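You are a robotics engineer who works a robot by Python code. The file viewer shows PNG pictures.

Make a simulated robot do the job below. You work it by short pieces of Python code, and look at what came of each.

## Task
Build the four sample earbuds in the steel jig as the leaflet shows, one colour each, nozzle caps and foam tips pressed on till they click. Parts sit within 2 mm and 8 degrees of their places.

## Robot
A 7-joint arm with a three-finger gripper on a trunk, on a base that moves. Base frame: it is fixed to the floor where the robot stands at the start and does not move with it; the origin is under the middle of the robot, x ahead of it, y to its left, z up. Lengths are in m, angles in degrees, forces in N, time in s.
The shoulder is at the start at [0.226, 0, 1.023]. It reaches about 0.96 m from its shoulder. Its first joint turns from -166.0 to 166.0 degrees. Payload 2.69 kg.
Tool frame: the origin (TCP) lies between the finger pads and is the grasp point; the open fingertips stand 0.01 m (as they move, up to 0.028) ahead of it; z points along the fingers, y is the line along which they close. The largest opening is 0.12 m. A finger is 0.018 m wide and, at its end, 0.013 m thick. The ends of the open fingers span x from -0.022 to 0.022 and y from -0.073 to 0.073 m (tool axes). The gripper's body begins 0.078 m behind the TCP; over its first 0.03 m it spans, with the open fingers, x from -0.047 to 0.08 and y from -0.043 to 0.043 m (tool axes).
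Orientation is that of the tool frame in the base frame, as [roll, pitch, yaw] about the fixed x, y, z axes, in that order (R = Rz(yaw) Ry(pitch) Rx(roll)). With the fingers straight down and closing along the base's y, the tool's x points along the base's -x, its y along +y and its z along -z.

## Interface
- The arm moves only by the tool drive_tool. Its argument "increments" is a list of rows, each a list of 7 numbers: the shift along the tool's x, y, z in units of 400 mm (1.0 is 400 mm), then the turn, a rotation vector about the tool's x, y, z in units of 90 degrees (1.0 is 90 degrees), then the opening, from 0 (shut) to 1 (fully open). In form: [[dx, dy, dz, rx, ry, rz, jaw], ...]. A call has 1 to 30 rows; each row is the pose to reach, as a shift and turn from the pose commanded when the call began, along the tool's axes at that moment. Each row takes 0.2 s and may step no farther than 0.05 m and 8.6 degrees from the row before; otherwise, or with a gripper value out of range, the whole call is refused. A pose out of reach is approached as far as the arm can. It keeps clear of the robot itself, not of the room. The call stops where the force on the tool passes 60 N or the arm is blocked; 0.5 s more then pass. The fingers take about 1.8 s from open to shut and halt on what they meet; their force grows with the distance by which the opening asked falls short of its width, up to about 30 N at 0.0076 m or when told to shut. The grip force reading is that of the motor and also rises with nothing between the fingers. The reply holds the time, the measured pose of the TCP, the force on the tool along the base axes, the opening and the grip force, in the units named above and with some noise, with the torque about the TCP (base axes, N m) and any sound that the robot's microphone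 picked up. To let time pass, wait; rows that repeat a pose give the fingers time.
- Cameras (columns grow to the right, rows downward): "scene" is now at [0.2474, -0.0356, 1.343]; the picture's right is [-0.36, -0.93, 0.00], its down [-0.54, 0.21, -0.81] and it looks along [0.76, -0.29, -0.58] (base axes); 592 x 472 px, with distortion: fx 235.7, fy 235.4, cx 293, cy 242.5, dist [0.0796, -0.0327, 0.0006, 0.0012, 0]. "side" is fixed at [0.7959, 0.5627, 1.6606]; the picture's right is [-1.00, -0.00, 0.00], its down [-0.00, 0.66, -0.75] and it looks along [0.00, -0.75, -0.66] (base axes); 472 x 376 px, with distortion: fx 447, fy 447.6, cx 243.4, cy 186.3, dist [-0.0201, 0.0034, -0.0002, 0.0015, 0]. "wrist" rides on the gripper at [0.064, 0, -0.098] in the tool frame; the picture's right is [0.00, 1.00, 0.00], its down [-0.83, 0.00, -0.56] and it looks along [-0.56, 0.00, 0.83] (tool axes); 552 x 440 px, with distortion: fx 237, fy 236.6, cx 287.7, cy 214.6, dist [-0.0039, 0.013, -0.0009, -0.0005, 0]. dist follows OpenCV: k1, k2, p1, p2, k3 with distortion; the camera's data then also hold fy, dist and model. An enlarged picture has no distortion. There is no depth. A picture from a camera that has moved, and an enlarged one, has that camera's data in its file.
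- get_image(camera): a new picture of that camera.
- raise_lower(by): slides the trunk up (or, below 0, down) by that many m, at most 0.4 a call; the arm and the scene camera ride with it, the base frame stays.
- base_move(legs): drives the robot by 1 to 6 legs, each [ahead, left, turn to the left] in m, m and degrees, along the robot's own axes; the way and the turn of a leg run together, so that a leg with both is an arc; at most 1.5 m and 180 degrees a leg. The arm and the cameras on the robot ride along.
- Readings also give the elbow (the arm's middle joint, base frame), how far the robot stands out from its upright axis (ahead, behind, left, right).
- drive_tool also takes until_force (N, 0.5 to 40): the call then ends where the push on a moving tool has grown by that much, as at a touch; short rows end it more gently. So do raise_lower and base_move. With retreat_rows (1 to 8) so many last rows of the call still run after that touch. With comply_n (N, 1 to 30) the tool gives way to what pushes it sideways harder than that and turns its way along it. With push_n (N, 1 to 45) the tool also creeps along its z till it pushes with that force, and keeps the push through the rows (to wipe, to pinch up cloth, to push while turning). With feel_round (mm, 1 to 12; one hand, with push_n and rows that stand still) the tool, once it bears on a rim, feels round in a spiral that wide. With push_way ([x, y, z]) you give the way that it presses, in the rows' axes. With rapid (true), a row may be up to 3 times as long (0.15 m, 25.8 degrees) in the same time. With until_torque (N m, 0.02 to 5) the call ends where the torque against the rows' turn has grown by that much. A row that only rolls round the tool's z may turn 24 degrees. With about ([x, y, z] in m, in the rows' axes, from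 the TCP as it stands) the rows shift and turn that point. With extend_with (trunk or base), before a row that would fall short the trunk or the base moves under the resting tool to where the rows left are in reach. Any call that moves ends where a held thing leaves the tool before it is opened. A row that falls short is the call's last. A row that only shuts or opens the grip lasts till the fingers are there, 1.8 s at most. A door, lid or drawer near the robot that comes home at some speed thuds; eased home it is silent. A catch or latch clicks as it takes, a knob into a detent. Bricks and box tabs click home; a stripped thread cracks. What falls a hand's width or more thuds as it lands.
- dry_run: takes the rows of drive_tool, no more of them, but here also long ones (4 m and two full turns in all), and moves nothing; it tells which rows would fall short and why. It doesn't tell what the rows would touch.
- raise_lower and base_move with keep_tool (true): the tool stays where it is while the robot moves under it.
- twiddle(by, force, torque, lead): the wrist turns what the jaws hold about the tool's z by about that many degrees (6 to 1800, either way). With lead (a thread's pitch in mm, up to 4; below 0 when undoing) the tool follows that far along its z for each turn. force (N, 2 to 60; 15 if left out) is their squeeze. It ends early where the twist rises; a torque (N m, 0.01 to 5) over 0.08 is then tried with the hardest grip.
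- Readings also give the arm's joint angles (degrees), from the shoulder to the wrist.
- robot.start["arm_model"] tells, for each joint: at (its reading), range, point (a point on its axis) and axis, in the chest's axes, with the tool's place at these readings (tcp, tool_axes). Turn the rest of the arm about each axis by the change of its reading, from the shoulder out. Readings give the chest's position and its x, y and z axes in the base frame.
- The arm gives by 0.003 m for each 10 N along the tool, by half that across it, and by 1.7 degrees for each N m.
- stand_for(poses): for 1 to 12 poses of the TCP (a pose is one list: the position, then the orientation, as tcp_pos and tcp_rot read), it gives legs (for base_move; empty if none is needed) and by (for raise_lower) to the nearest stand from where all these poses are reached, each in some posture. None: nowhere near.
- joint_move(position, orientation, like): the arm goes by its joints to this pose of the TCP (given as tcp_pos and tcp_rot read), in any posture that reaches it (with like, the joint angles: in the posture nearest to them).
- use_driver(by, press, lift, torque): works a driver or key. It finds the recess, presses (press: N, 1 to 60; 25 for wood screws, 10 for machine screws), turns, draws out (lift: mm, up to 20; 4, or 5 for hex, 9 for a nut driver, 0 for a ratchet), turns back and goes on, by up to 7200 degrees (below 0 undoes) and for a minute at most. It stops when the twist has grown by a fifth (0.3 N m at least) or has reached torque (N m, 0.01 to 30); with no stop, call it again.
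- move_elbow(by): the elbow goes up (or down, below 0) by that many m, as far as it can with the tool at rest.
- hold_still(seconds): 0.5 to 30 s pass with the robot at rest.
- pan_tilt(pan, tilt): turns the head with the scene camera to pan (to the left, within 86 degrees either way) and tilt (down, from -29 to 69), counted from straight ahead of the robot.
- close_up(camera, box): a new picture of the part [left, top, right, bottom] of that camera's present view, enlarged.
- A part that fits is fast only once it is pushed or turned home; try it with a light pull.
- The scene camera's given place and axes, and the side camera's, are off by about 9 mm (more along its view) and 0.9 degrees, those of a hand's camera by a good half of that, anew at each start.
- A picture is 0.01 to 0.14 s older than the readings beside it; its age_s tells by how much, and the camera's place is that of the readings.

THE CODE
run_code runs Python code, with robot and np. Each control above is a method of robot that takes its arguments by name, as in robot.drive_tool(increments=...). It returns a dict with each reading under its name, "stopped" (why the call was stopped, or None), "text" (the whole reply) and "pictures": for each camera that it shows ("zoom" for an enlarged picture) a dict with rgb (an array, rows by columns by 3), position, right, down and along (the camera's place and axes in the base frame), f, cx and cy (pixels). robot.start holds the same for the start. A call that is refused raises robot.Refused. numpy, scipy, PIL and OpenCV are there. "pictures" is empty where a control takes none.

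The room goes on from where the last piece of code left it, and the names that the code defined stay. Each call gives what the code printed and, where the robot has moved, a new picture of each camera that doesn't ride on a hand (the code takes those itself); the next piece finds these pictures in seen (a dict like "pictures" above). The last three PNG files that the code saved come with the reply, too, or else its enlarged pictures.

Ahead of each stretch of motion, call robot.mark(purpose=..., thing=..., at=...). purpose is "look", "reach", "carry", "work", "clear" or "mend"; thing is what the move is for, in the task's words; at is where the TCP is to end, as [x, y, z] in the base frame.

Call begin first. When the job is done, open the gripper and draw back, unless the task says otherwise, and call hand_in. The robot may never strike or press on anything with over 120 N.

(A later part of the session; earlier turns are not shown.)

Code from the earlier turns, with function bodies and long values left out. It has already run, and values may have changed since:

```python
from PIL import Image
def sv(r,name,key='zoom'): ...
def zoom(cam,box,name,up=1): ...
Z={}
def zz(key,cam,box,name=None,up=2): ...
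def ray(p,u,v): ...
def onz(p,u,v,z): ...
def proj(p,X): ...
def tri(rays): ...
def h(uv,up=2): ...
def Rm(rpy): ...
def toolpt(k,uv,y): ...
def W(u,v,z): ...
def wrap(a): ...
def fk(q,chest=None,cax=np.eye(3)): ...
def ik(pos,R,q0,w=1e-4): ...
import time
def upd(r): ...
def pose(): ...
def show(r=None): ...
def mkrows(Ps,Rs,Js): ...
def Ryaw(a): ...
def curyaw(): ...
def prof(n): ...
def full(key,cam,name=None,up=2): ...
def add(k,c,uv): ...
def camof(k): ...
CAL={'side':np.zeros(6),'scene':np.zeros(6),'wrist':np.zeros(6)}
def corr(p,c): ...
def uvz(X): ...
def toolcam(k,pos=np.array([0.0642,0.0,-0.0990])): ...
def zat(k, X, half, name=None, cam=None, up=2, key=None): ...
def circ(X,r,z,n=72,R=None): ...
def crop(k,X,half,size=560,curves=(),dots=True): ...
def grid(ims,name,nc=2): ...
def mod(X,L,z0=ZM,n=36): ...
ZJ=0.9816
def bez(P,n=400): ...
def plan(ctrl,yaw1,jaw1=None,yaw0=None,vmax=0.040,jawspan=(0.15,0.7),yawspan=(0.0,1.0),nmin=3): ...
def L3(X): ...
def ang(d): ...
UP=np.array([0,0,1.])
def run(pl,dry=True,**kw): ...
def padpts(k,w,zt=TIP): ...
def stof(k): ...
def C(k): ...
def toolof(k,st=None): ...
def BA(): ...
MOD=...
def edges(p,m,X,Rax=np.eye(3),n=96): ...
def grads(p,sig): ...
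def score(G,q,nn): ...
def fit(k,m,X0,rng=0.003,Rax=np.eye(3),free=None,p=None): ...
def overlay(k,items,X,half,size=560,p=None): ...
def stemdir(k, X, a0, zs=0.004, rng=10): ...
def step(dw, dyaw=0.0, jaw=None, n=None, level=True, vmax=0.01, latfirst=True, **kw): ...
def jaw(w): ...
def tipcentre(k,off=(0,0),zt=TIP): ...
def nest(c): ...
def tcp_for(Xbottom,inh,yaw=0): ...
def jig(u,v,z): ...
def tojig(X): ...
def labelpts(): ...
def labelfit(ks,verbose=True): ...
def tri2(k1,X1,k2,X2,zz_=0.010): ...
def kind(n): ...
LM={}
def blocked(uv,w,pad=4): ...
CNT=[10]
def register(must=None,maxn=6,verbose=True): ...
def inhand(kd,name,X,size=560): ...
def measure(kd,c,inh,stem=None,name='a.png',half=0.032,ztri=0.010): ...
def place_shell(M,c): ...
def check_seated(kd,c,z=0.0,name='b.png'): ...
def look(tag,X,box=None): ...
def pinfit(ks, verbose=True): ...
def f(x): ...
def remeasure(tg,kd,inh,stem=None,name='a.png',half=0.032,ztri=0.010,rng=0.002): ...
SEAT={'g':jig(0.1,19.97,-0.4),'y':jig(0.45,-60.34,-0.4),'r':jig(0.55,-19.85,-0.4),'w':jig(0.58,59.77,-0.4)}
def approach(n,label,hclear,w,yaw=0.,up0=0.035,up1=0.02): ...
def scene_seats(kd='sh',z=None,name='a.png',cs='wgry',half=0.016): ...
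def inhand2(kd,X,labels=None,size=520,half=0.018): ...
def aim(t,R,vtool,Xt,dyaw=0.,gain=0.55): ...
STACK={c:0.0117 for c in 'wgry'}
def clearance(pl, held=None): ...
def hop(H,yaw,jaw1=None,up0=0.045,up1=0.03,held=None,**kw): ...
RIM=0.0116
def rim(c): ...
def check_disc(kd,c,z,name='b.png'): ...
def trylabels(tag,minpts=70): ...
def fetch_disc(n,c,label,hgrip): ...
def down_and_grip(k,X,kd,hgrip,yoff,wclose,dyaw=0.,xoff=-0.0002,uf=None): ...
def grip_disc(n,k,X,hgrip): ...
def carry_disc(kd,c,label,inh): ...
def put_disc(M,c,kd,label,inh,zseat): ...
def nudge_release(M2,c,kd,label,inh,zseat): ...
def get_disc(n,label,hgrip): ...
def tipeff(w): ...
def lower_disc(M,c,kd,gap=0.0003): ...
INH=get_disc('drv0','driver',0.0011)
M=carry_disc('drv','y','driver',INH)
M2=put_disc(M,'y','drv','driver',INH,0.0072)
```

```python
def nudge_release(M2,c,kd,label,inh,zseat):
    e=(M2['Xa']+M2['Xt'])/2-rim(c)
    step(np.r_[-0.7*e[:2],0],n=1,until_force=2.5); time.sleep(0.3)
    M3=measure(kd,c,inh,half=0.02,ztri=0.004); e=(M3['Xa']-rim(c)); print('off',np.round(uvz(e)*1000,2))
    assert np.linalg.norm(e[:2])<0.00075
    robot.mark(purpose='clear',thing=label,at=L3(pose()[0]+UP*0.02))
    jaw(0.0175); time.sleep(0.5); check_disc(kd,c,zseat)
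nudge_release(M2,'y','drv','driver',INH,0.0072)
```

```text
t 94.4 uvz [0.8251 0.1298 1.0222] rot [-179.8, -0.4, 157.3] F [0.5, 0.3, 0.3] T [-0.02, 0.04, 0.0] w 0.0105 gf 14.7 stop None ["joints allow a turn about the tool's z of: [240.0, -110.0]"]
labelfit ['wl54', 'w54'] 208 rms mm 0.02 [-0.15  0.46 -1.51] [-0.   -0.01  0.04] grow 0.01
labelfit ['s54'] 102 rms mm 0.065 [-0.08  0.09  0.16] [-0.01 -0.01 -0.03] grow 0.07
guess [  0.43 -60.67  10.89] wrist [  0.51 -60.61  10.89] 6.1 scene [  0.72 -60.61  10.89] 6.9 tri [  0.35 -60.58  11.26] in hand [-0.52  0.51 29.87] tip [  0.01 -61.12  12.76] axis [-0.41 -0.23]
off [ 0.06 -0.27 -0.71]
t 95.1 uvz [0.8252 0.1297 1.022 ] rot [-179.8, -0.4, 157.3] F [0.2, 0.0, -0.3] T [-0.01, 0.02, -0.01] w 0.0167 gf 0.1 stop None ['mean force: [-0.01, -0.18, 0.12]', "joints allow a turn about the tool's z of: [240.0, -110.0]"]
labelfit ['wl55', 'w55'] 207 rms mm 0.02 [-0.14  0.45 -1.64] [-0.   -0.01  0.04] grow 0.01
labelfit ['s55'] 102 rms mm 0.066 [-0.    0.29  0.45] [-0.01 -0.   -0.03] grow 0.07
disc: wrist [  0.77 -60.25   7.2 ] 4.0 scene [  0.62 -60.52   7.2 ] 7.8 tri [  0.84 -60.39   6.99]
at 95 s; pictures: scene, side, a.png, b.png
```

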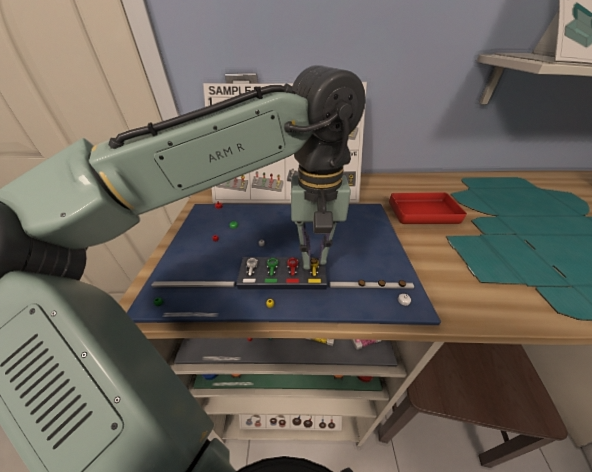

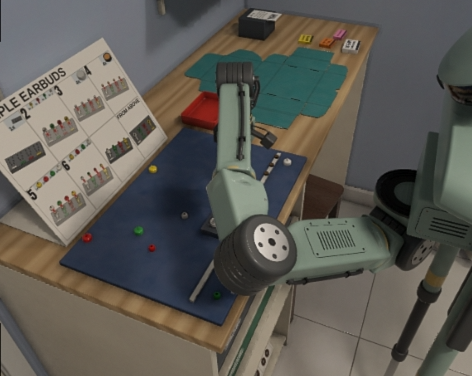

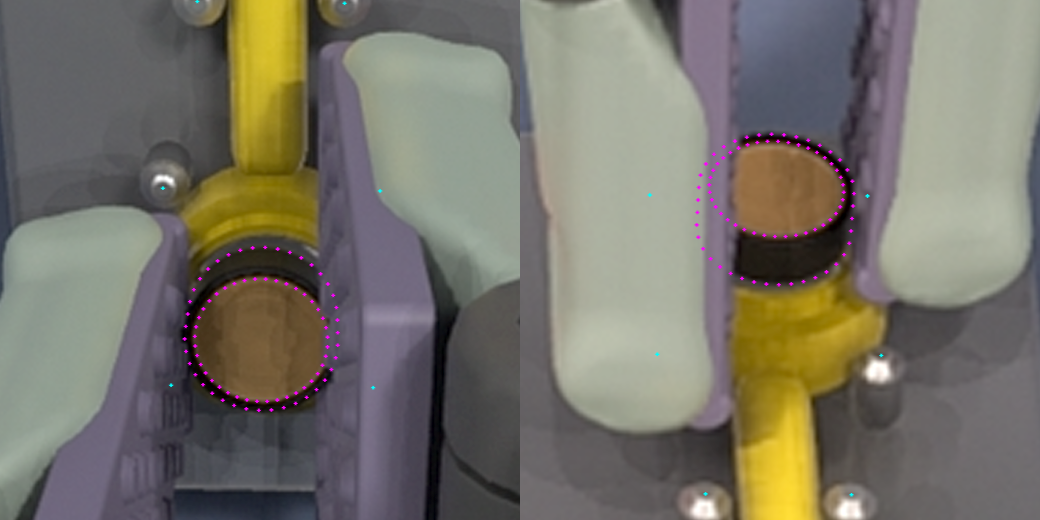

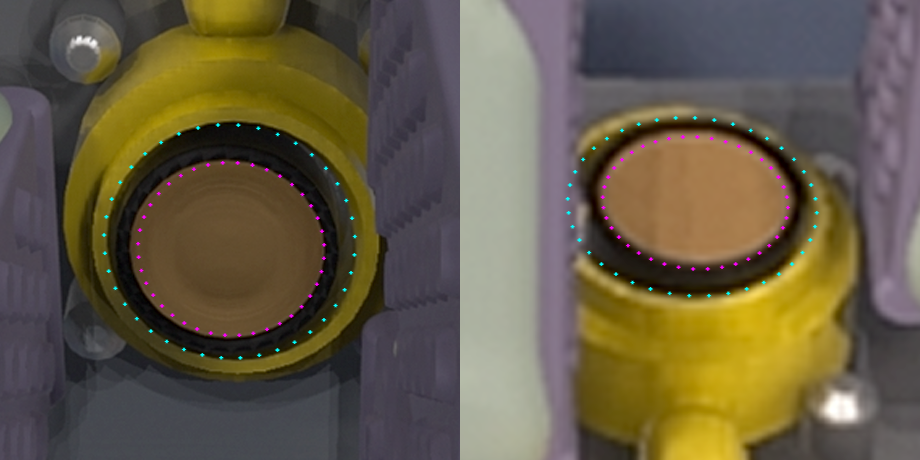

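```python
def put_disc(M,c,kd,label,inh,zseat):
    r=lower_disc(M,c,kd)
    M2=measure(kd,c,inh,half=0.02,ztri=0.004)
    e=(M2['Xa']-rim(c)); print('off',np.round(uvz(e)*1000,2))
    if np.linalg.norm(e[:2])>0.0008 or e[2]>0.0005: print('NOT RELEASED'); return M2
    robot.mark(purpose='clear',thing=label,at=L3(pose()[0]+UP*0.02))
    jaw(0.0175); time.sleep(0.5); check_disc(kd,c,zseat); return None
INH=get_disc('drv1','driver',0.0007)
M=carry_disc('drv','r','driver',INH)
M2=put_disc(M,'r','drv','driver',INH,0.0072)
```

```text
rows 7 clear 13.3 ('y', 1) extra 0
t 96.8 uvz [0.788  0.0447 1.0138] rot [179.5, 0.2, 157.3] F [0.9, 0.4, -0.1] T [-0.01, 0.01, 0.0] w 0.0167 gf 0.0 stop None ["joints allow a turn about the tool's z of: [260.0, -90.0]"]
register [('drv1', 6.6), ('drv2', 7.0), ('cap_w', 4.6), ('drv3', 6.7), ('sh_r', 5.0), ('tip_w', 6.5)] res mm [-0.01  0.01  0.04 -0.1  -0.14  0.04  0.16 -0.14 -0.83  0.15  0.17  0.04] shift uvz [-0.06 -0.49  1.7 ] vs reading [0.54 0.37 1.91] rot [-0.01  0.02  0.04]
in tool [ 0.24 -0.71 43.3 ] [-46.3, 112.9, 63.3, 121.2, -123.5, -99.1, -82.0]
labelfit ['r56L'] 72 rms mm 0.028 [-0.48  0.97 -0.97] [-0.    0.    0.03] grow 0.03
labels minus parts [ 0.34  0.01 -0.36] 72
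in tool [ 0.36 -0.68 43.01] 5.7
descend [ -0.46  -0.99 -14.32] tilt [-0.14  0.17  0.  ]
t 98.0 uvz [0.789  0.0446 1.001 ] rot [-179.7, 0.2, 157.3] F [-0.6, 0.5, 2.3] T [0.01, -0.03, 0.01] w 0.0167 gf 0.0 stop None ["joints allow a turn about the tool's z of: [260.0, -90.0]"]
t 98.8 uvz [0.789  0.0445 1.001 ] rot [-179.7, 0.2, 157.3] F [0.4, 0.4, 0.6] T [-0.02, -0.01, -0.02] w 0.0107 gf 13.7 stop None ['mean force: [0.1, 0.15, 0.52]', "joints allow a turn about the tool's z of: [260.0, -90.0]"]
labelfit ['r57L'] 63 rms mm 0.009 [-0.04  0.71  0.1 ] [-0. -0.  0.] grow 0.04
labels minus parts [ 0.13 -0.26 -0.29] 63
in hand [-0.23  0.48 29.35] 5.4
rows 7 clear 9.0 ('r', 6) extra 0
t 100.6 uvz [0.8261 0.1724 1.0303] rot [180.0, 0.0, 156.8] F [0.0, 0.4, 0.1] T [0.02, 0.03, -0.02] w 0.0107 gf 14.7 stop None ["joints allow a turn about the tool's z of: [240.0, -60.0]"]
labelfit ['wl58', 'w58'] 252 rms mm 0.022 [-0.21 -0.42 -0.79] [ 0.    0.02 -0.03] grow 0.01
labelfit ['s58'] 137 rms mm 0.053 [-0.02  0.1   0.39] [-0.01 -0.   -0.01] grow 0.08
guess [  0.76 -19.24  20.06] wrist [  0.85 -19.22  20.06] 6.3 scene [  0.97 -19.15  20.06] 7.1 tri [  0.73 -19.18  20.3 ] in hand [-0.32  0.5  29.35] tip [  0.52 -19.72  21.41] axis [0.07 0.03]
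lower [-0.24 -0.65 -8.76]
t 101.6 uvz [0.8251 0.1717 1.0215] rot [179.9, 0.1, 156.8] F [-0.7, 0.1, 0.2] T [0.02, 0.01, 0.05] w 0.0107 gf 15.1 stop None ["joints allow a turn about the tool's z of: [240.0, -60.0]"]
labelfit ['wl59', 'w59'] 246 rms mm 0.021 [ 1.87  0.4  -0.27] [-0.   -0.01  0.05] grow 0.01
labelfit ['s59'] 137 rms mm 0.056 [-0.01  0.17  0.4 ] [-0.01  0.   -0.01] grow 0.08
guess [  0.14 -19.81  11.28] wrist [  0.15 -19.82  11.28] 5.9 scene [  0.37 -19.75  11.28] 7.7 tri [ -0.06 -19.79  11.71] in hand [-0.24  0.46 29.35] tip [ -0.1  -20.29  12.62] axis [0.24 0.22]
off [-0.4   0.03 -0.32]
t 102.2 uvz [0.825  0.1711 1.0206] rot [179.8, -0.2, 156.8] F [-0.2, -0.4, -0.5] T [0.01, -0.01, -0.02] w 0.0167 gf 0.0 stop None ['mean force: [-0.23, -0.06, 0.75]', "joints allow a turn about the tool's z of: [240.0, -60.0]"]
labelfit ['wl60', 'w60'] 246 rms mm 0.023 [ 1.89  0.18 -0.78] [-0.    0.02 -0.04] grow 0.01
labelfit ['s60'] 137 rms mm 0.044 [-0.03  0.16  0.3 ] [-0.01  0.    0.02] grow 0.07
disc: wrist [  0.76 -19.72   7.2 ] 4.1 scene [  0.68 -19.92   7.2 ] 7.6 tri [  0.86 -19.82   7.  ]
at 102 s; pictures: scene, side, a.png, b.png
```

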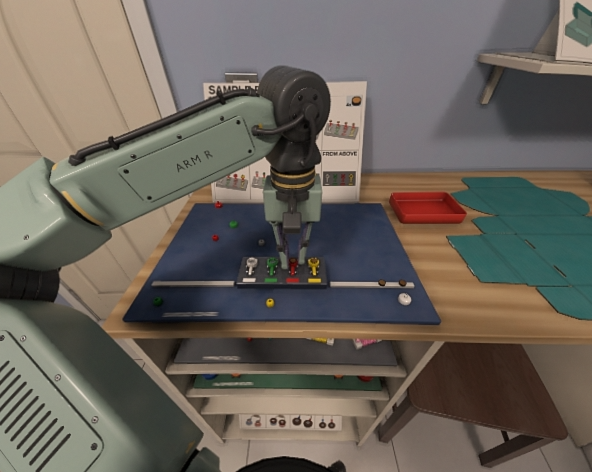

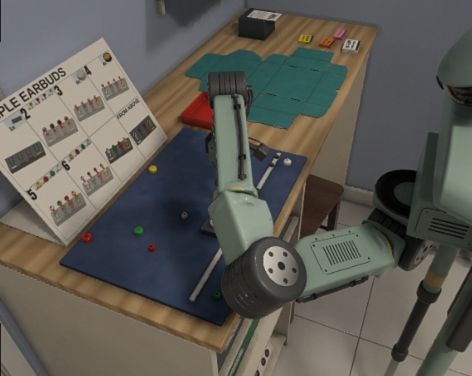

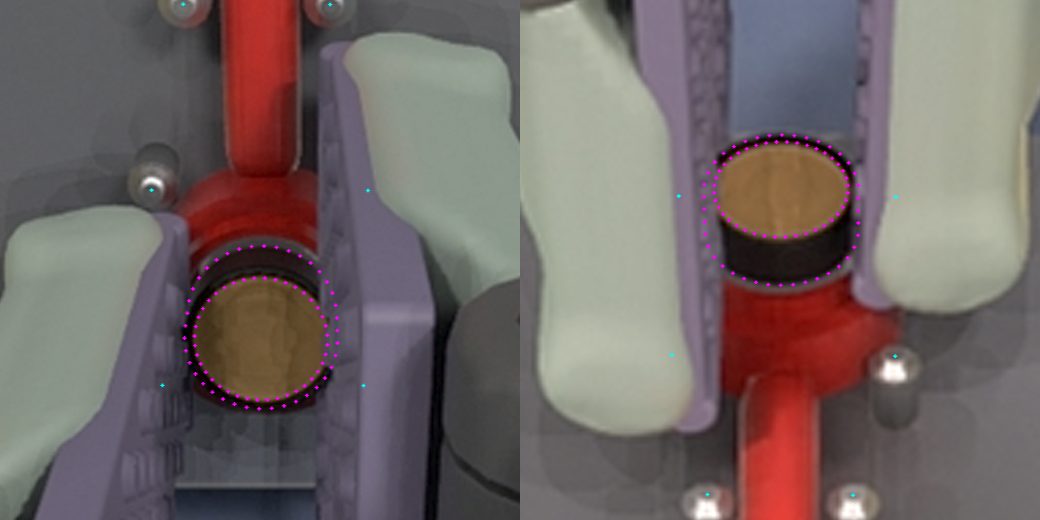

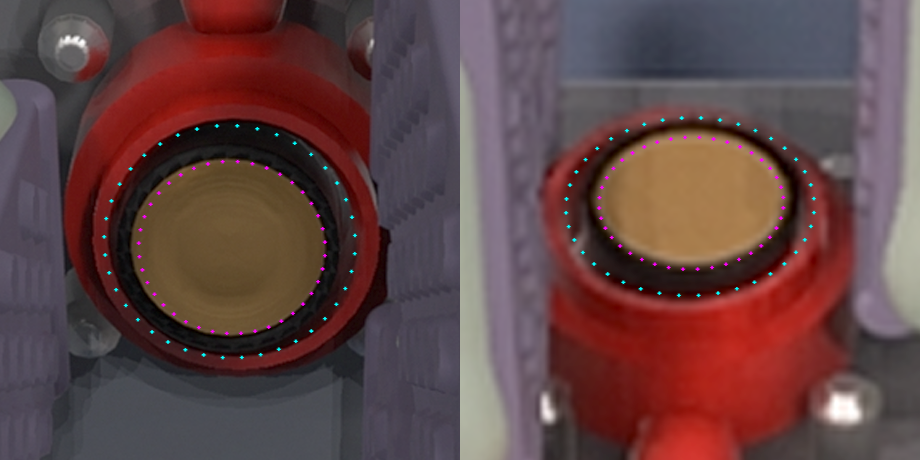

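```python
def check_disc(kd,c,z,name='b.png'):
    CNT[0]+=1; tg=str(CNT[0]); look(tg,nest(c)+UP*0.008); Xg=np.r_[SEAT[c][:2],ZJ+z]
    zat('wf'+tg,rim(c),0.013,key='wz'+tg)
    top=dict(c=MOD[kd]['c'],s=None)
    Xa,sa=fit('wz'+tg,top,Xg,rng=0.0015); Xb,sb=fit('s'+tg,top,Xg,rng=0.0015); Xt,e=tri2('wz'+tg,Xa,'s'+tg,Xb,MOD[kd]['top']/1000)
    print('disc: wrist',tojig(Xa),round(sa,1),'scene',tojig(Xb),round(sb,1),'tri',tojig(Xt))
    grid([overlay(k+tg,[(top,X),(dict(c=[(7,12)]),SEAT[c])],rim(c)-UP*0.002,0.013,size=460) for k,X in (('wz',Xa),('s',Xb))],name); return Xa,Xb,Xt
check_disc('drv','r',0.0072,'c.png')
INH=get_disc('drv2','driver',0.0008)
M=carry_disc('drv','g','driver',INH)
M2=put_disc(M,'g','drv','driver',INH,0.0072)
```

```text
labelfit ['wl61', 'w61'] 246 rms mm 0.027 [ 1.88  0.21 -0.78] [-0.    0.02 -0.04] grow 0.01
labelfit ['s61'] 137 rms mm 0.045 [-0.03  0.17  0.31] [-0.01  0.    0.02] grow 0.07
disc: wrist [  0.77 -19.73   7.2 ] 5.4 scene [  0.93 -19.85   7.2 ] 9.1 tri [  0.67 -19.79   7.46]
rows 8 clear 11.7 ('r', 1) extra 0
t 104.3 uvz [0.7896 0.0094 1.0158] rot [179.9, -0.2, 157.4] F [0.3, -0.2, -0.4] T [0.0, -0.03, 0.01] w 0.0167 gf 0.0 stop None ["joints allow a turn about the tool's z of: [260.0, -90.0]"]
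register [('drv2', 6.8), ('cap_w', 4.5), ('sh_y', 7.1)] res mm [ 0.18 -0.06 -0.05 -0.07 -0.07  0.28] shift uvz [0.94 0.41 1.19] vs reading [-0.94 -1.45  0.29] rot [-0.   -0.01  0.03]
in tool [ 0.23  0.58 43.69] [-38.8, 112.0, 64.3, 118.6, -122.0, -100.1, -86.8]
in tool [ 0.23  0.58 43.69] 6.0
descend [ -0.48   0.09 -14.89] tilt [-0.02 -0.04  0.  ]
t 105.6 uvz [0.789  0.0078 1.0005] rot [-180.0, -0.2, 157.3] F [-0.7, 0.4, -0.5] T [-0.02, -0.03, 0.0] w 0.0167 gf 0.1 stop None ["joints allow a turn about the tool's z of: [260.0, -90.0]"]
t 106.1 uvz [0.789  0.0078 1.0004] rot [-180.0, -0.2, 157.3] F [0.0, 0.1, 0.0] T [-0.01, -0.01, 0.0] w 0.0106 gf 6.7 stop None ['mean force: [0.0, 0.12, 0.3]', "joints allow a turn about the tool's z of: [260.0, -90.0]"]
in hand [ 0.05  0.54 28.53] 5.8
rows 9 clear 7.9 ('g', 8) extra 0
t 108.3 uvz [0.8248 0.2126 1.0305] rot [-179.9, 0.1, 157.3] F [0.2, -0.7, 0.8] T [0.01, 0.01, 0.01] w 0.0106 gf 15.2 stop None ["joints allow a turn about the tool's z of: [230.0, -40.0]"]
labelfit ['wl64', 'w64'] 252 rms mm 0.025 [ 0.93 -0.25 -1.3 ] [0.   0.   0.02] grow 0.01
labelfit ['s64'] 139 rms mm 0.054 [-0.09  0.35  0.67] [-0.01  0.    0.02] grow 0.07
guess [-0.56 21.46 20.96] wrist [-0.46 21.47 20.96] 6.4 scene [-0.77 21.3  20.96] 7.1 tri [-0.17 21.42 20.34] in hand [-0.05  0.55 28.53] tip [-0.51 20.91 21.48] axis [ 0.13 -0.07]
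lower [ 0.41 -1.48 -8.83]
t 109.8 uvz [0.825  0.2103 1.0216] rot [180.0, 0.2, 157.3] F [-0.2, 1.0, -0.1] T [0.02, 0.0, 0.0] w 0.0106 gf 15.2 stop stopped in row 3: the force on the tool changed by as much as was asked; the commanded pose now lies on the row's line, as far along as the tool got ["joints allow a turn about the tool's z of: [230.0, -40.0]", "stopped in row 3: the force on the tool changed by as much as was asked; the commanded pose now lies on the row's line, as far along as the tool got"]
labelfit ['wl65', 'w65'] 248 rms mm 0.027 [ 0.14 -1.45 -0.94] [ 0.    0.02 -0.  ] grow 0.01
labelfit ['s65'] 139 rms mm 0.052 [-0.17  0.24  0.64] [-0.01 -0.    0.02] grow 0.08
guess [ 0.13 19.52 12.09] wrist [ 0.21 19.52 12.09] 6.4 scene [-0.06 19.5  12.09] 7.6 tri [ 0.41 19.54 11.63] in hand [-0.04  0.54 28.53] tip [ 0.17 18.98 12.62] axis [ 0.22 -0.06]
off [ 0.11 -0.45  0.49]
t 110.3 uvz [0.8251 0.2103 1.0216] rot [180.0, 0.2, 157.3] F [-0.6, -1.2, -0.1] T [0.01, -0.01, -0.01] w 0.0182 gf 0.0 stop None ['mean force: [0.05, 0.09, 0.67]', "joints allow a turn about the tool's z of: [230.0, -40.0]"]
labelfit ['wl66', 'w66'] 248 rms mm 0.028 [ 0.24 -1.45 -0.88] [ 0.    0.03 -0.  ] grow 0.01
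labelfit ['s66'] 144 rms mm 0.058 [-0.05  0.12  0.15] [-0.01 -0.   -0.  ] grow 0.06
disc: wrist [ 0.23 19.69  7.2 ] 5.3 scene [ 0.52 19.61  7.2 ] 9.1 tri [ 0.07 19.62  7.62]
at 110 s; pictures: scene, side, c.png, a.png, b.png
```

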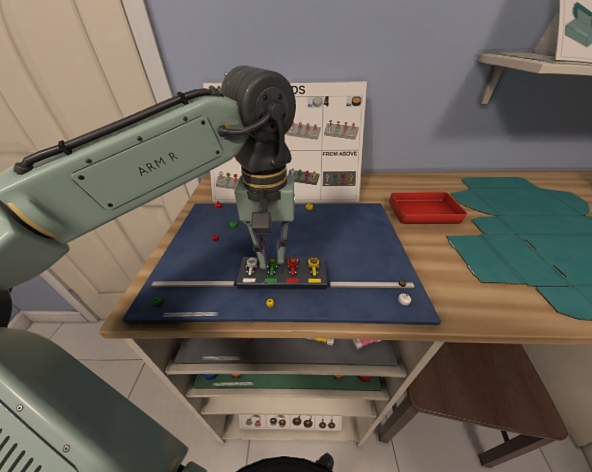

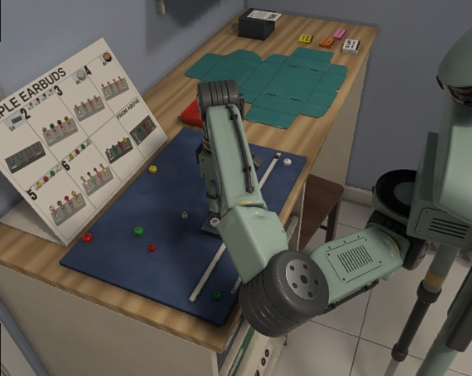

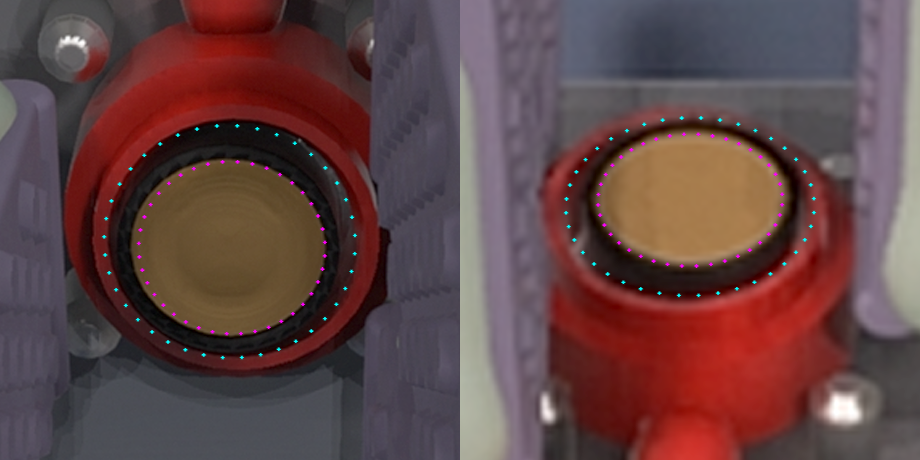

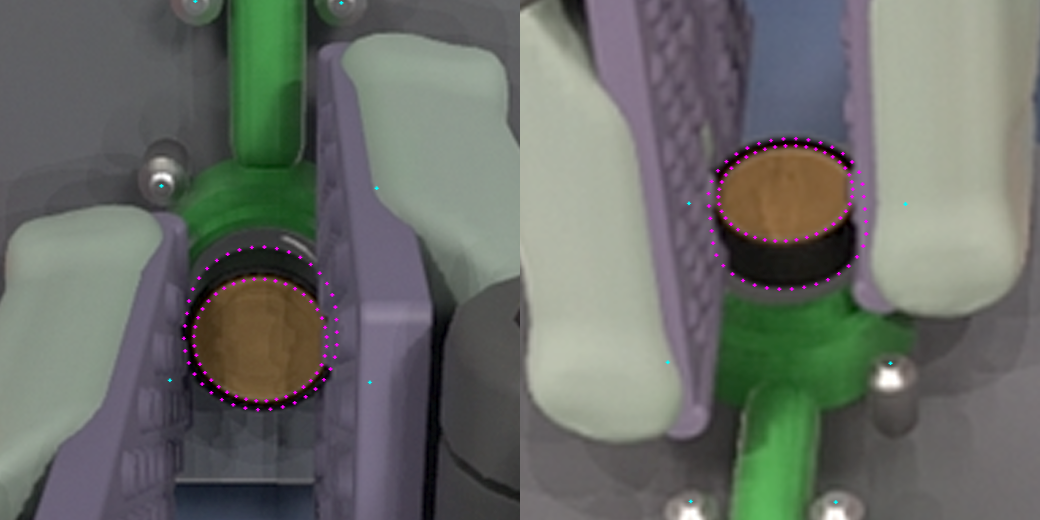

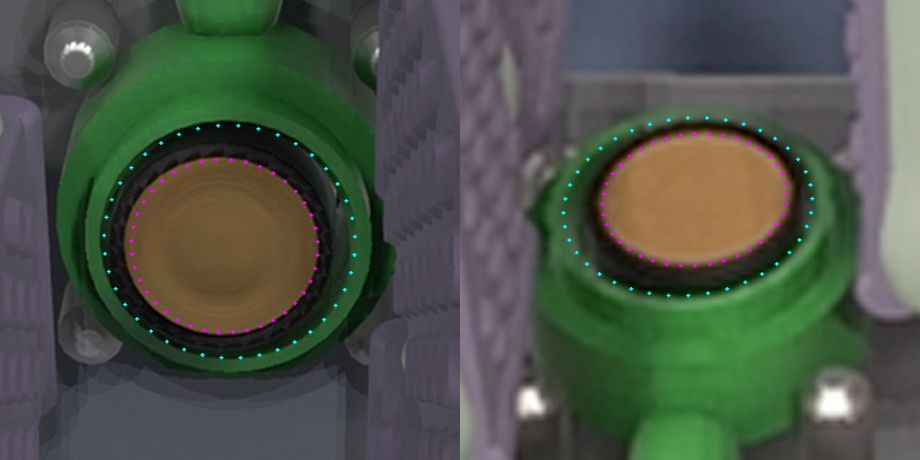

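```python
MOD['drv']['c']=[(5.3,4.5)]
def get_disc(n,label,hgrip,yaw=0.):
    kd=kind(n); tag,k,X=approach(n,label,0.011,0.0175,yaw=yaw)
    trylabels(tag); X,s=fit(k,kd,LM[n],rng=0.001); t,R=toolof(k); v=R.T@(X-t); print('in tool',np.round(v*1000,2),round(s,1))
    assert np.abs(v[:2]).max()<0.005 and s>3.5
    return grip_disc(n,k,X,hgrip)
INH=get_disc('drv3','driver',0.0008,-25.)
M=carry_disc('drv','w','driver',INH)
M2=put_disc(M,'w','drv','driver',INH,0.0075)
```

```text
rows 11 clear 9.6 ('g', 1) extra 0
t 113.0 uvz [ 0.7885 -0.0272  1.0144] rot [179.9, 0.2, 132.1] F [0.0, -0.7, -0.6] T [-0.01, 0.02, 0.01] w 0.0182 gf 0.0 stop None ["joints allow a turn about the tool's z of: [240.0, -110.0]"]
register [('drv3', 6.6), ('cap_w', 4.4)] res mm [ 0.1   0.02 -0.1  -0.01] shift uvz [0.16 0.08 0.75] vs reading [0.16 0.63 0.54] rot [-0.  0. -0.]
in tool [ 0.3  -0.66 42.54] [-33.5, 114.2, 67.3, 116.3, -121.7, -97.7, -63.7]
in tool [ 0.3  -0.66 42.54] 6.8
descend [ -0.87  -0.89 -13.74] tilt [ 0.08  0.05 -0.  ]
t 114.3 uvz [ 0.7861 -0.0292  1.001 ] rot [179.9, 0.2, 132.1] F [0.0, 0.1, -0.9] T [0.0, 0.02, -0.01] w 0.0182 gf 0.1 stop None ["joints allow a turn about the tool's z of: [240.0, -110.0]"]
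t 115.0 uvz [ 0.7861 -0.0291  1.0009] rot [179.9, 0.2, 132.1] F [1.1, -0.3, -0.1] T [-0.01, 0.02, 0.0] w 0.0109 gf 13.7 stop None ['mean force: [-0.03, 0.35, 0.03]', "joints allow a turn about the tool's z of: [240.0, -110.0]"]
in hand [ 0.67  0.86 27.83] 5.0
rows 12 clear 6.9 ('w', 11) extra 0
t 117.8 uvz [0.8291 0.2518 1.0288] rot [-179.9, -0.1, 156.9] F [0.5, -0.2, 0.6] T [0.04, -0.01, 0.02] w 0.0109 gf 14.3 stop None ["joints allow a turn about the tool's z of: [220.0, -30.0]"]
labelfit ['wl69', 'w69'] 215 rms mm 0.026 [ 0.63 -0.59 -0.63] [ 0.    0.02 -0.01] grow 0.01
labelfit ['s69'] 108 rms mm 0.049 [0.02 0.1  0.04] [-0.01  0.    0.01] grow 0.07
guess [ 2.93 61.14 20.63] wrist [ 3.04 60.91 20.63] 6.5 scene [ 1.94 60.41 20.63] 7.0 tri [ 3.84 60.89 18.81] in hand [ 0.57  0.63 27.83] tip [ 3.6  60.28 20.46] axis [-0.03 -0.05]
lower [-2.86 -1.13 -7.81]
t 118.8 uvz [0.8259 0.2504 1.0214] rot [180.0, -0.1, 156.9] F [0.2, -0.7, -0.1] T [0.0, 0.0, -0.01] w 0.0109 gf 15.1 stop None ["joints allow a turn about the tool's z of: [220.0, -40.0]"]
labelfit ['wl70', 'w70'] 206 rms mm 0.026 [ 0.39 -0.65 -0.22] [ 0.    0.02 -0.03] grow 0.01
labelfit ['s70'] 108 rms mm 0.051 [0.07 0.14 0.01] [-0.01  0.    0.01] grow 0.07
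guess [-0.27 60.14 12.83] wrist [-0.17 59.9  12.83] 6.6 scene [-1.22 59.46 12.83] 7.4 tri [ 0.61 59.91 11.03] in hand [ 0.57  0.63 27.83] tip [ 0.4  59.27 12.66] axis [-0.06 -0.01]
off [-0.75  0.13  1.23]
NOT RELEASED
at 119 s; pictures: scene, side, b.png, a.png
```

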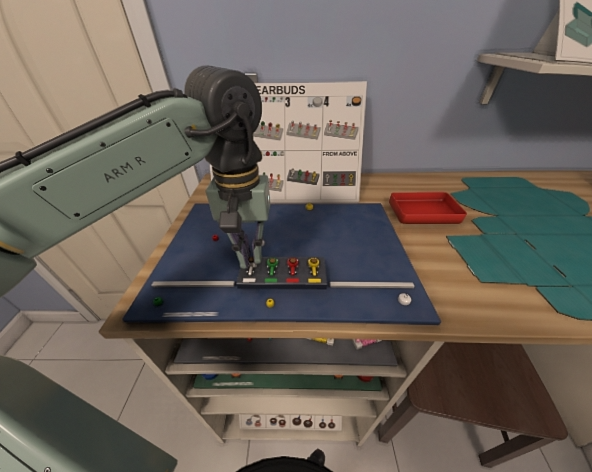

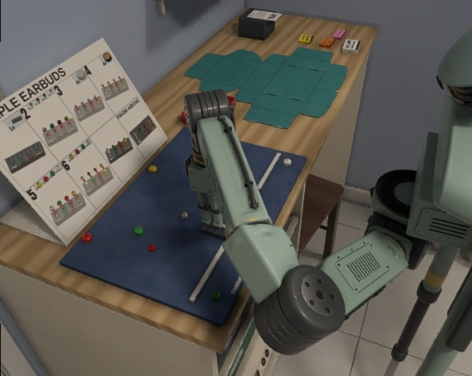

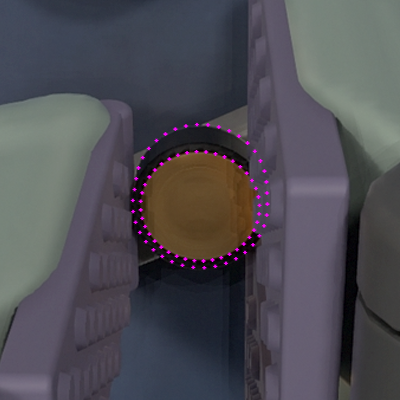

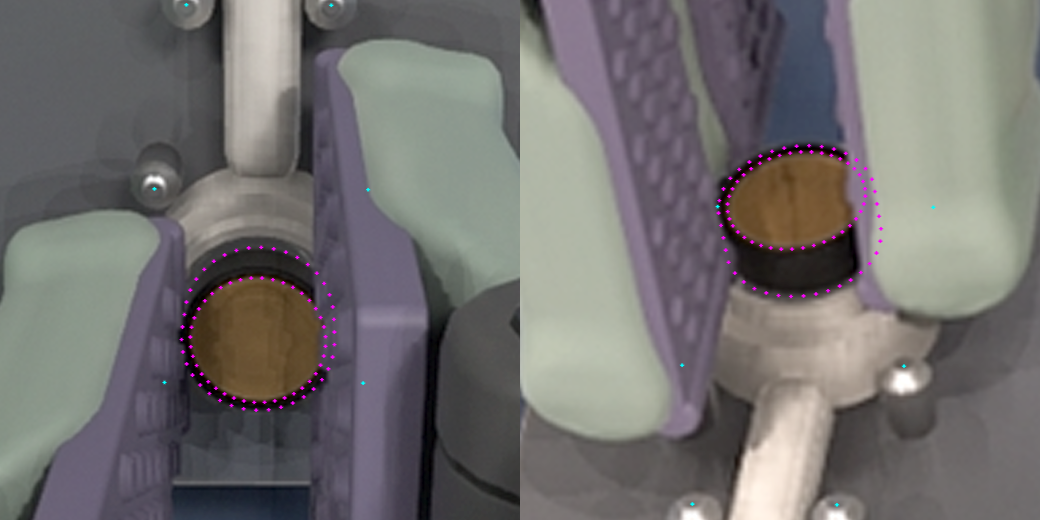

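```python
robot.mark(purpose='clear',thing='driver',at=L3(pose()[0]+UP*0.02))
jaw(0.0175); time.sleep(0.5); check_disc('drv','w',0.0075)
MOD['drvtop']=dict(c=[(5.3,4.5)],s=None,top=4.5)
scene_seats('drvtop',0.0075,'a.png'); scene_seats('sh',None,'c.png');
```

```text
t 119.7 uvz [0.8258 0.2503 1.0213] rot [180.0, -0.1, 156.9] F [-0.5, 0.2, -0.3] T [-0.04, -0.02, 0.02] w 0.017 gf 0.1 stop None ['mean force: [0.07, -0.07, 0.07]', "joints allow a turn about the tool's z of: [220.0, -40.0]"]
labelfit ['wl71', 'w71'] 206 rms mm 0.025 [ 0.37 -0.72 -0.35] [ 0.    0.02 -0.04] grow 0.01
labelfit ['s71'] 108 rms mm 0.064 [0.08 0.09 0.03] [-0.01  0.   -0.01] grow 0.07
disc: wrist [ 0.53 59.98  7.5 ] 8.1 scene [ 0.71 60.1   7.5 ] 9.1 tri [ 0.36 59.99  7.86]
labelfit ['sj72'] 144 rms mm 0.056 [-0.09  0.2   0.59] [-0.01  0.    0.01] grow 0.07
w [ 0.66 60.04  7.5 ] 9.1
g [ 0.06 19.41  7.5 ] 9.1
r [  0.54 -19.96   7.5 ] 9.1
y [  0.7  -60.57   7.5 ] 9.1
labelfit ['sj73'] 144 rms mm 0.056 [-0.09  0.2   0.6 ] [-0.01  0.    0.01] grow 0.07
w [ 0.7  59.93 -0.4 ] 6.8
g [ 0.09 19.9  -0.4 ] 7.2
r [  0.46 -19.54  -0.4 ] 7.7
y [  0.63 -60.09  -0.4 ] 8.5
at 120 s; pictures: scene, side, b.png, a.png, c.png
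```

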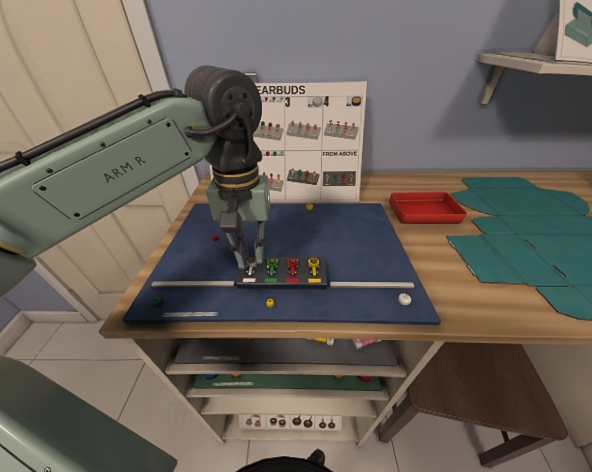

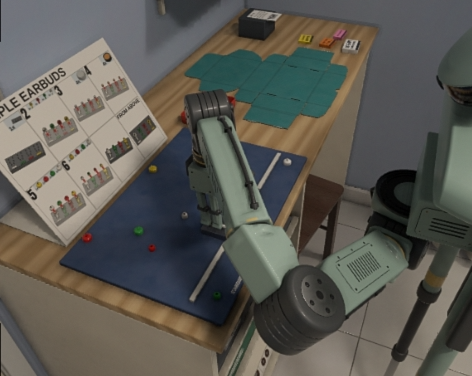

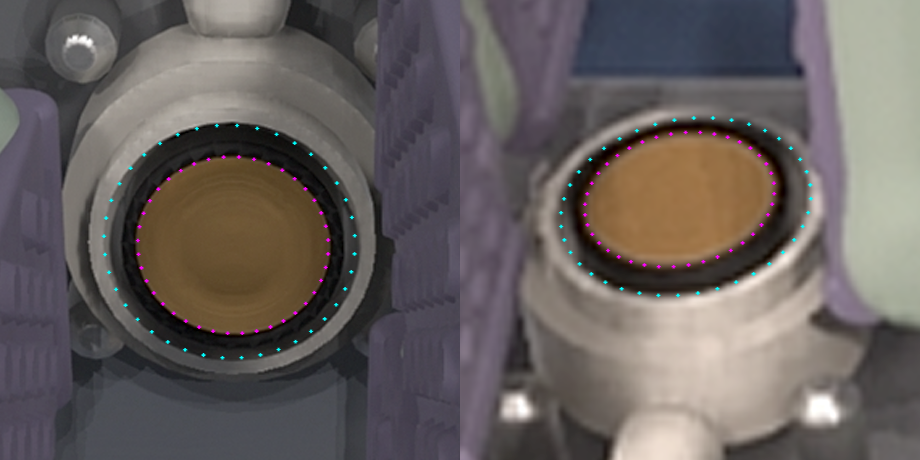

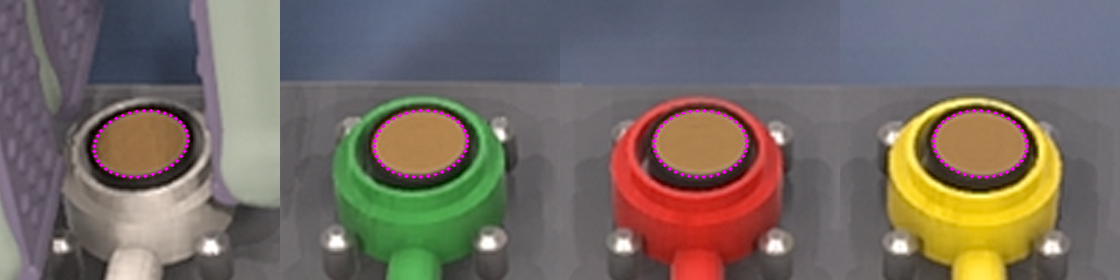

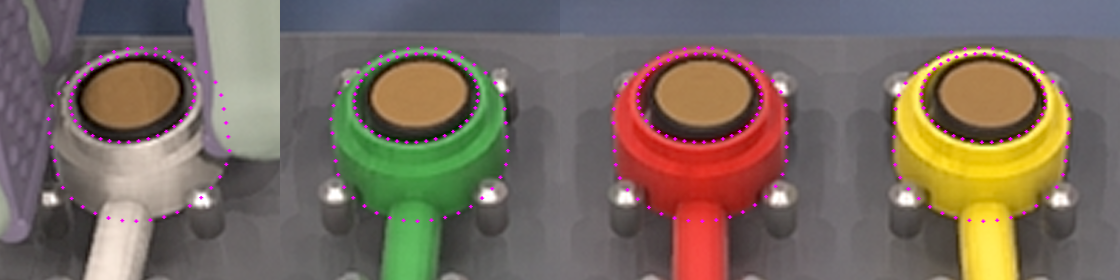

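```python
for c,X in zip('wgry',[(0.65,59.9),(0.09,19.9),(0.48,-19.6),(0.6,-60.15)]): SEAT[c]=jig(X[0],X[1],-0.4); LM['sh_'+c]=SEAT[c]
for a,b,nm in [((107,238),(824,801),'frame corner'),((462,238),(279,795),'frame line'),((79,262),(870,762),'leaflet corner'),((83,275),(868,745),'leaflet foot')]:
    X,e=tri([ray(C('s1f'),*h(a)),ray(C('w1f'),*h(b))]); print(nm,tojig(X),round(e[0]*1000,2))
print('mat edge',tojig(onz(C('s1f'),*h((300,281)),0.966)),tojig(onz(C('w1f'),*h((500,739)),0.966)))
X,e=tri([ray(corr(robot.start['pictures']['scene'],CAL['scene']),319,113),ray(corr(robot.start['pictures']['side'],CAL['side']),103,39)]); print('top',tojig(X),e)
print(tojig(LM['cap_r']),tojig(LM['cap_y']))
```

```text
frame corner [272.18 207.45 -15.94] 0.15
frame line [267.5  106.94 -13.32] 0.09
leaflet corner [270.45 216.43 -22.44] 0.29
leaflet foot [270.01 216.17 -25.87] 0.76
mat edge [248.88 148.45 -15.6 ] [251.55 147.32 -15.6 ]
top [ 417.42 -200.36  236.28] [np.float64(0.001822656631681843), np.float64(0.0018226566316819615)]
[235.79 187.76 -16.  ] [227.98 -60.35 -16.  ]
at 120 s; pictures: none, as the robot has not moved
```

```python
for c in STACK: STACK[c]=0.0123
tag,k,X=approach('cap_g','green nozzle cap',0.009,0.027)
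trylabels(tag); X,s=fit(k,'cap',LM['cap_g'],rng=0.001); t,R=toolof(k); v=R.T@(X-t); print('in tool',np.round(v*1000,2),round(s,1))
Image.fromarray(Z[tag]['rgb']).resize((828,660),Image.BICUBIC).save('a.png')
zat('s2',X+UP*0.008,0.03,key='s80')
grid([overlay(k,[('cap',X)],X+UP*.007,0.016),overlay('s80',[('cap',X)],X+UP*.007,0.03)],'b.png')
```

```text
rows 7 clear 14.6 ('cap_g', 6) extra 0
t 121.6 uvz [0.9713 0.3191 1.0182] rot [180.0, -0.2, 156.9] F [-0.3, 0.3, -0.1] T [0.0, 0.01, 0.03] w 0.027 gf 0.1 stop None ["joints allow a turn about the tool's z of: [200.0, -150.0]"]
register [('cap_g', 3.5), ('tip_r', 5.6), ('cap_y', 5.8)] res mm [ 0.44  0.55 -0.07  0.   -0.1  -0.29] shift uvz [ 0.6  -0.16  1.33] vs reading [0.43 2.61 0.21] rot [-0.   -0.02  0.07]
in tool [-0.77 -0.9  52.81] [-60.5, 107.0, 73.4, 85.3, -106.4, -107.4, -28.3]
in tool [-0.77 -0.9  52.81] 3.9
at 122 s; pictures: scene, side, a.png, b.png
```

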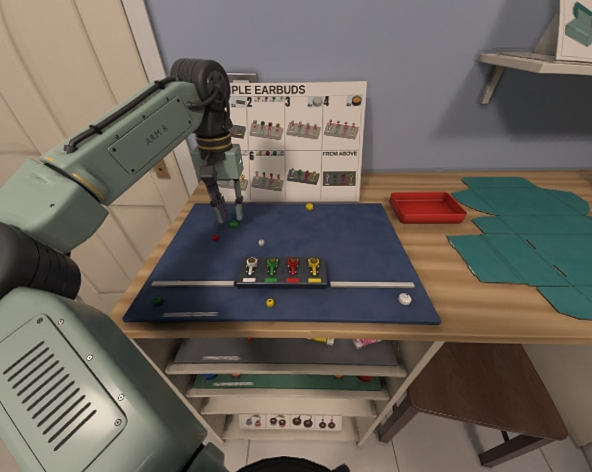

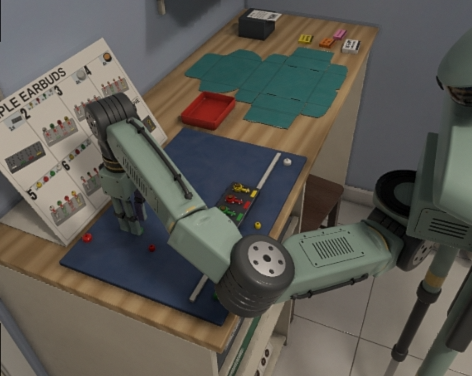

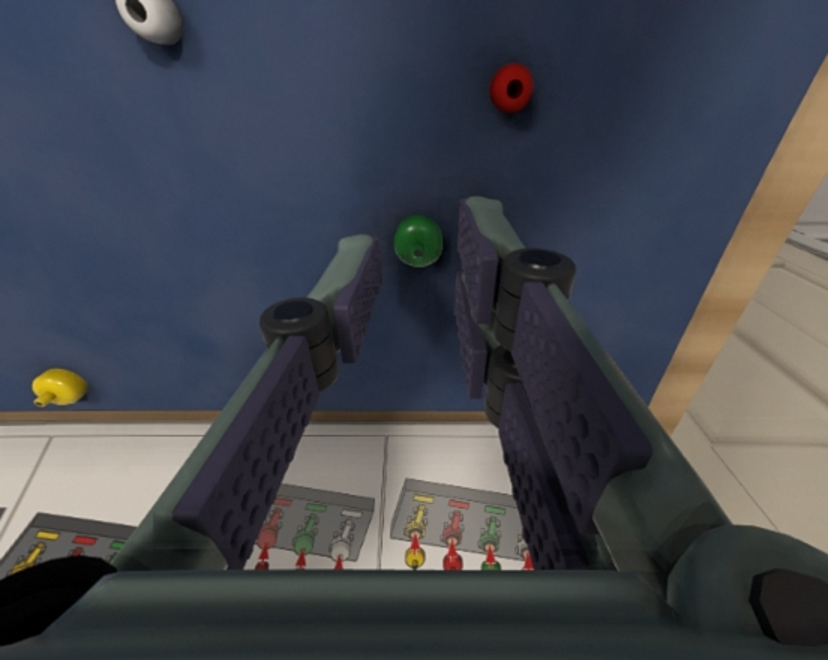

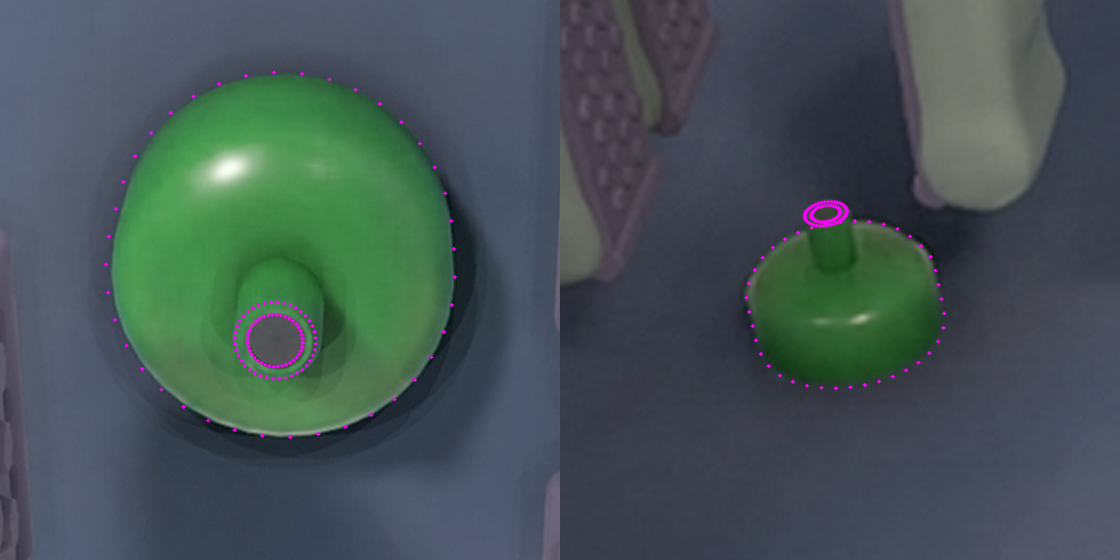

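```python
MOD['cap']=dict(s=[(9.65,0.1),(9.85,1),(9.85,6.5),(8.9,8.3),(6,9.5)],c=[(1.55,15.8),(2.15,15.8)],top=15.8)
def grip_part(n,k,X,hgrip,wclose,wlo,whi):
    kd=kind(n); r=down_and_grip(k,X,kd,hgrip,0.0004,wclose,uf=3)
    LM.pop(n); tag=register(None,verbose=False); trylabels(tag)
    zz(tag+'c','wrist',[232,130,324,220]); t,R=toolof(tag+'c')
    X,s=fit(tag+'c',kd,X,rng=0.0015); inh=R.T@(X-t); print('in hand',np.round(inh*1000,2),round(s,1))
    grid([overlay(tag+'c',[(kd,X)],X+UP*0.007,0.02,size=400)],'b.png',1)
    assert wlo<r['grip_width']<whi
    return inh
INH=grip_part('cap_g',k,X,0.0022,0.0115,0.017,0.020)
def carry_part(kd,c,label,inh,zb,rad,up0=0.055):
    H=tcp_for(np.r_[SEAT[c][:2],ZJ+zb],inh,0)
    robot.mark(purpose='carry',thing=label,at=L3(H-UP*0.005))
    hop(H,0.0,up0=up0,up1=0.025,held=(rad,inh[2]))
    return measure(kd,c,inh,half=0.026,ztri=0.013 if kd=='cap' else 0.009)
M=carry_part('cap','g','green nozzle cap',INH,0.0185,0.01)
```

```text
descend [  0.43  -1.35 -22.61] tilt [-0.01 -0.11  0.  ]
t 123.2 uvz [0.9734 0.3203 0.9956] rot [180.0, 0.0, 157.3] F [0.1, 0.5, 0.8] T [0.02, 0.04, 0.01] w 0.027 gf 0.0 stop None ["joints allow a turn about the tool's z of: [200.0, -150.0]"]
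t 124.3 uvz [0.9734 0.3203 0.9956] rot [180.0, 0.0, 157.4] F [0.0, -0.4, 0.1] T [0.01, 0.02, -0.02] w 0.0189 gf 23.3 stop None ['mean force: [-0.23, 0.07, 0.5]', "joints allow a turn about the tool's z of: [200.0, -150.0]"]
in hand [ 0.6   0.3  30.39] 4.4
rows 9 clear 8.2 ('g', 8) extra 0
t 126.6 uvz [0.8264 0.2125 1.0294] rot [179.7, -0.1, 156.9] F [-0.7, 0.9, -0.5] T [-0.03, 0.04, -0.01] w 0.0189 gf 23.8 stop None ["joints allow a turn about the tool's z of: [230.0, -30.0]"]
labelfit ['wl76', 'w76'] 251 rms mm 0.027 [ 0.22  0.8  -0.72] [-0.   -0.01  0.14] grow 0.01
labelfit ['s76'] 139 rms mm 0.047 [-0.13  0.3   0.58] [-0.01 -0.    0.02] grow 0.06
guess [-0.66 21.59 18.9 ] wrist [-0.64 21.42 18.9 ] 4.2 scene [-1.13 21.47 18.9 ] 4.4 tri [-0.35 21.49 18.2 ] in hand [ 0.58  0.12 30.39] tip [-0.06 21.28 21.29] axis [0.04 0.34]
at 127 s; pictures: scene, side, b.png, a.png
```

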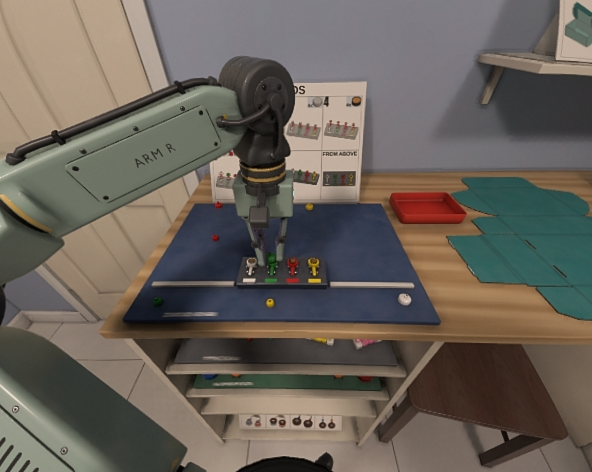

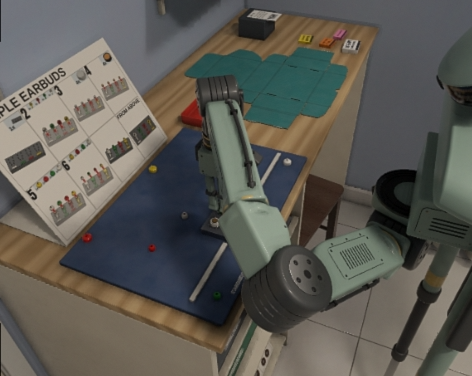

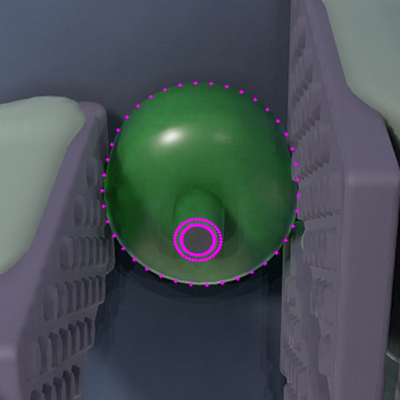

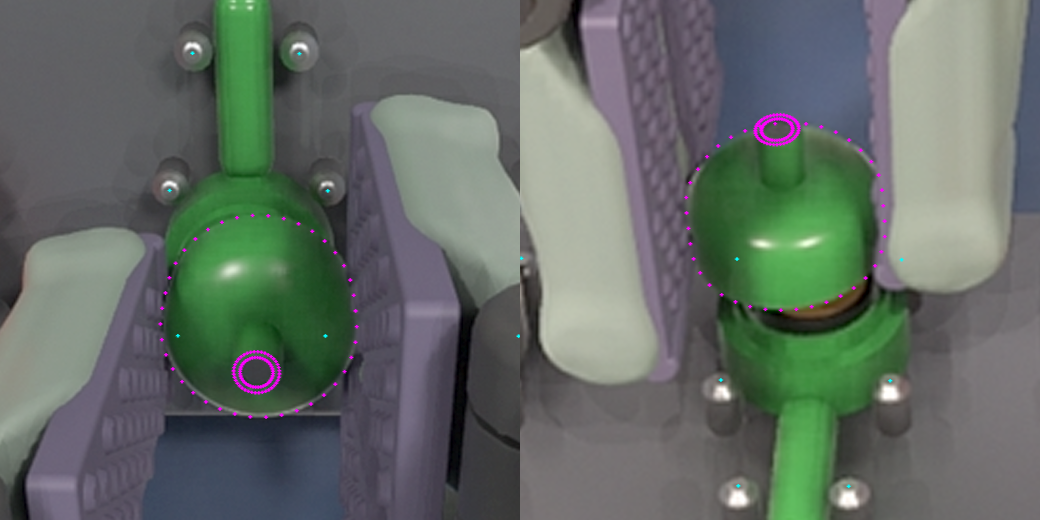

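```python
def est(M): return 0.7*M['Xt']+0.3*M['Xa']
def line_up(M,kd,tgt,zb,c):
    cur=est(M); v=M['R'].T@(cur-M['t']); dw=aim(M['t'],M['R'],v,np.r_[tgt[:2],ZJ+zb],gain=0.4); print('line up',np.round(uvz(dw)*1000,2))
    step(dw,vmax=0.003,until_force=2.5); time.sleep(0.4)
    M2=measure(kd,c,v,half=0.022,ztri=0.013 if kd=='cap' else 0.009); print('off',np.round(uvz(est(M2)-np.r_[tgt[:2],ZJ])*1000,2)); M2['v']=v; return M2
M2=line_up(M,'cap',SEAT['g'],0.0127,'g')
```

```text
line up [ 0.53 -1.5  -5.71]
t 127.5 uvz [0.8268 0.2106 1.0249] rot [-179.8, -0.1, 157.0] F [-0.7, -0.7, 0.5] T [0.02, 0.0, 0.01] w 0.0189 gf 23.3 stop None ["joints allow a turn about the tool's z of: [230.0, -40.0]"]
labelfit ['wl77', 'w77'] 251 rms mm 0.025 [ 0.15  0.05 -0.21] [-0. -0.  0.] grow 0.01
labelfit ['s77'] 140 rms mm 0.05 [-0.17  0.31  0.65] [-0.01 -0.    0.02] grow 0.06
guess [ 0.53 19.34 12.8 ] wrist [ 0.59 19.4  12.8 ] 4.1 scene [ 0.48 19.54 12.8 ] 4.0 tri [ 0.57 19.47 12.76] in hand [ 0.32  0.23 30.88] tip [ 0.91 19.18 15.68] axis [-0.11 -0.18]
off [ 0.49 -0.45 12.77]
at 128 s; pictures: scene, side, a.png
```

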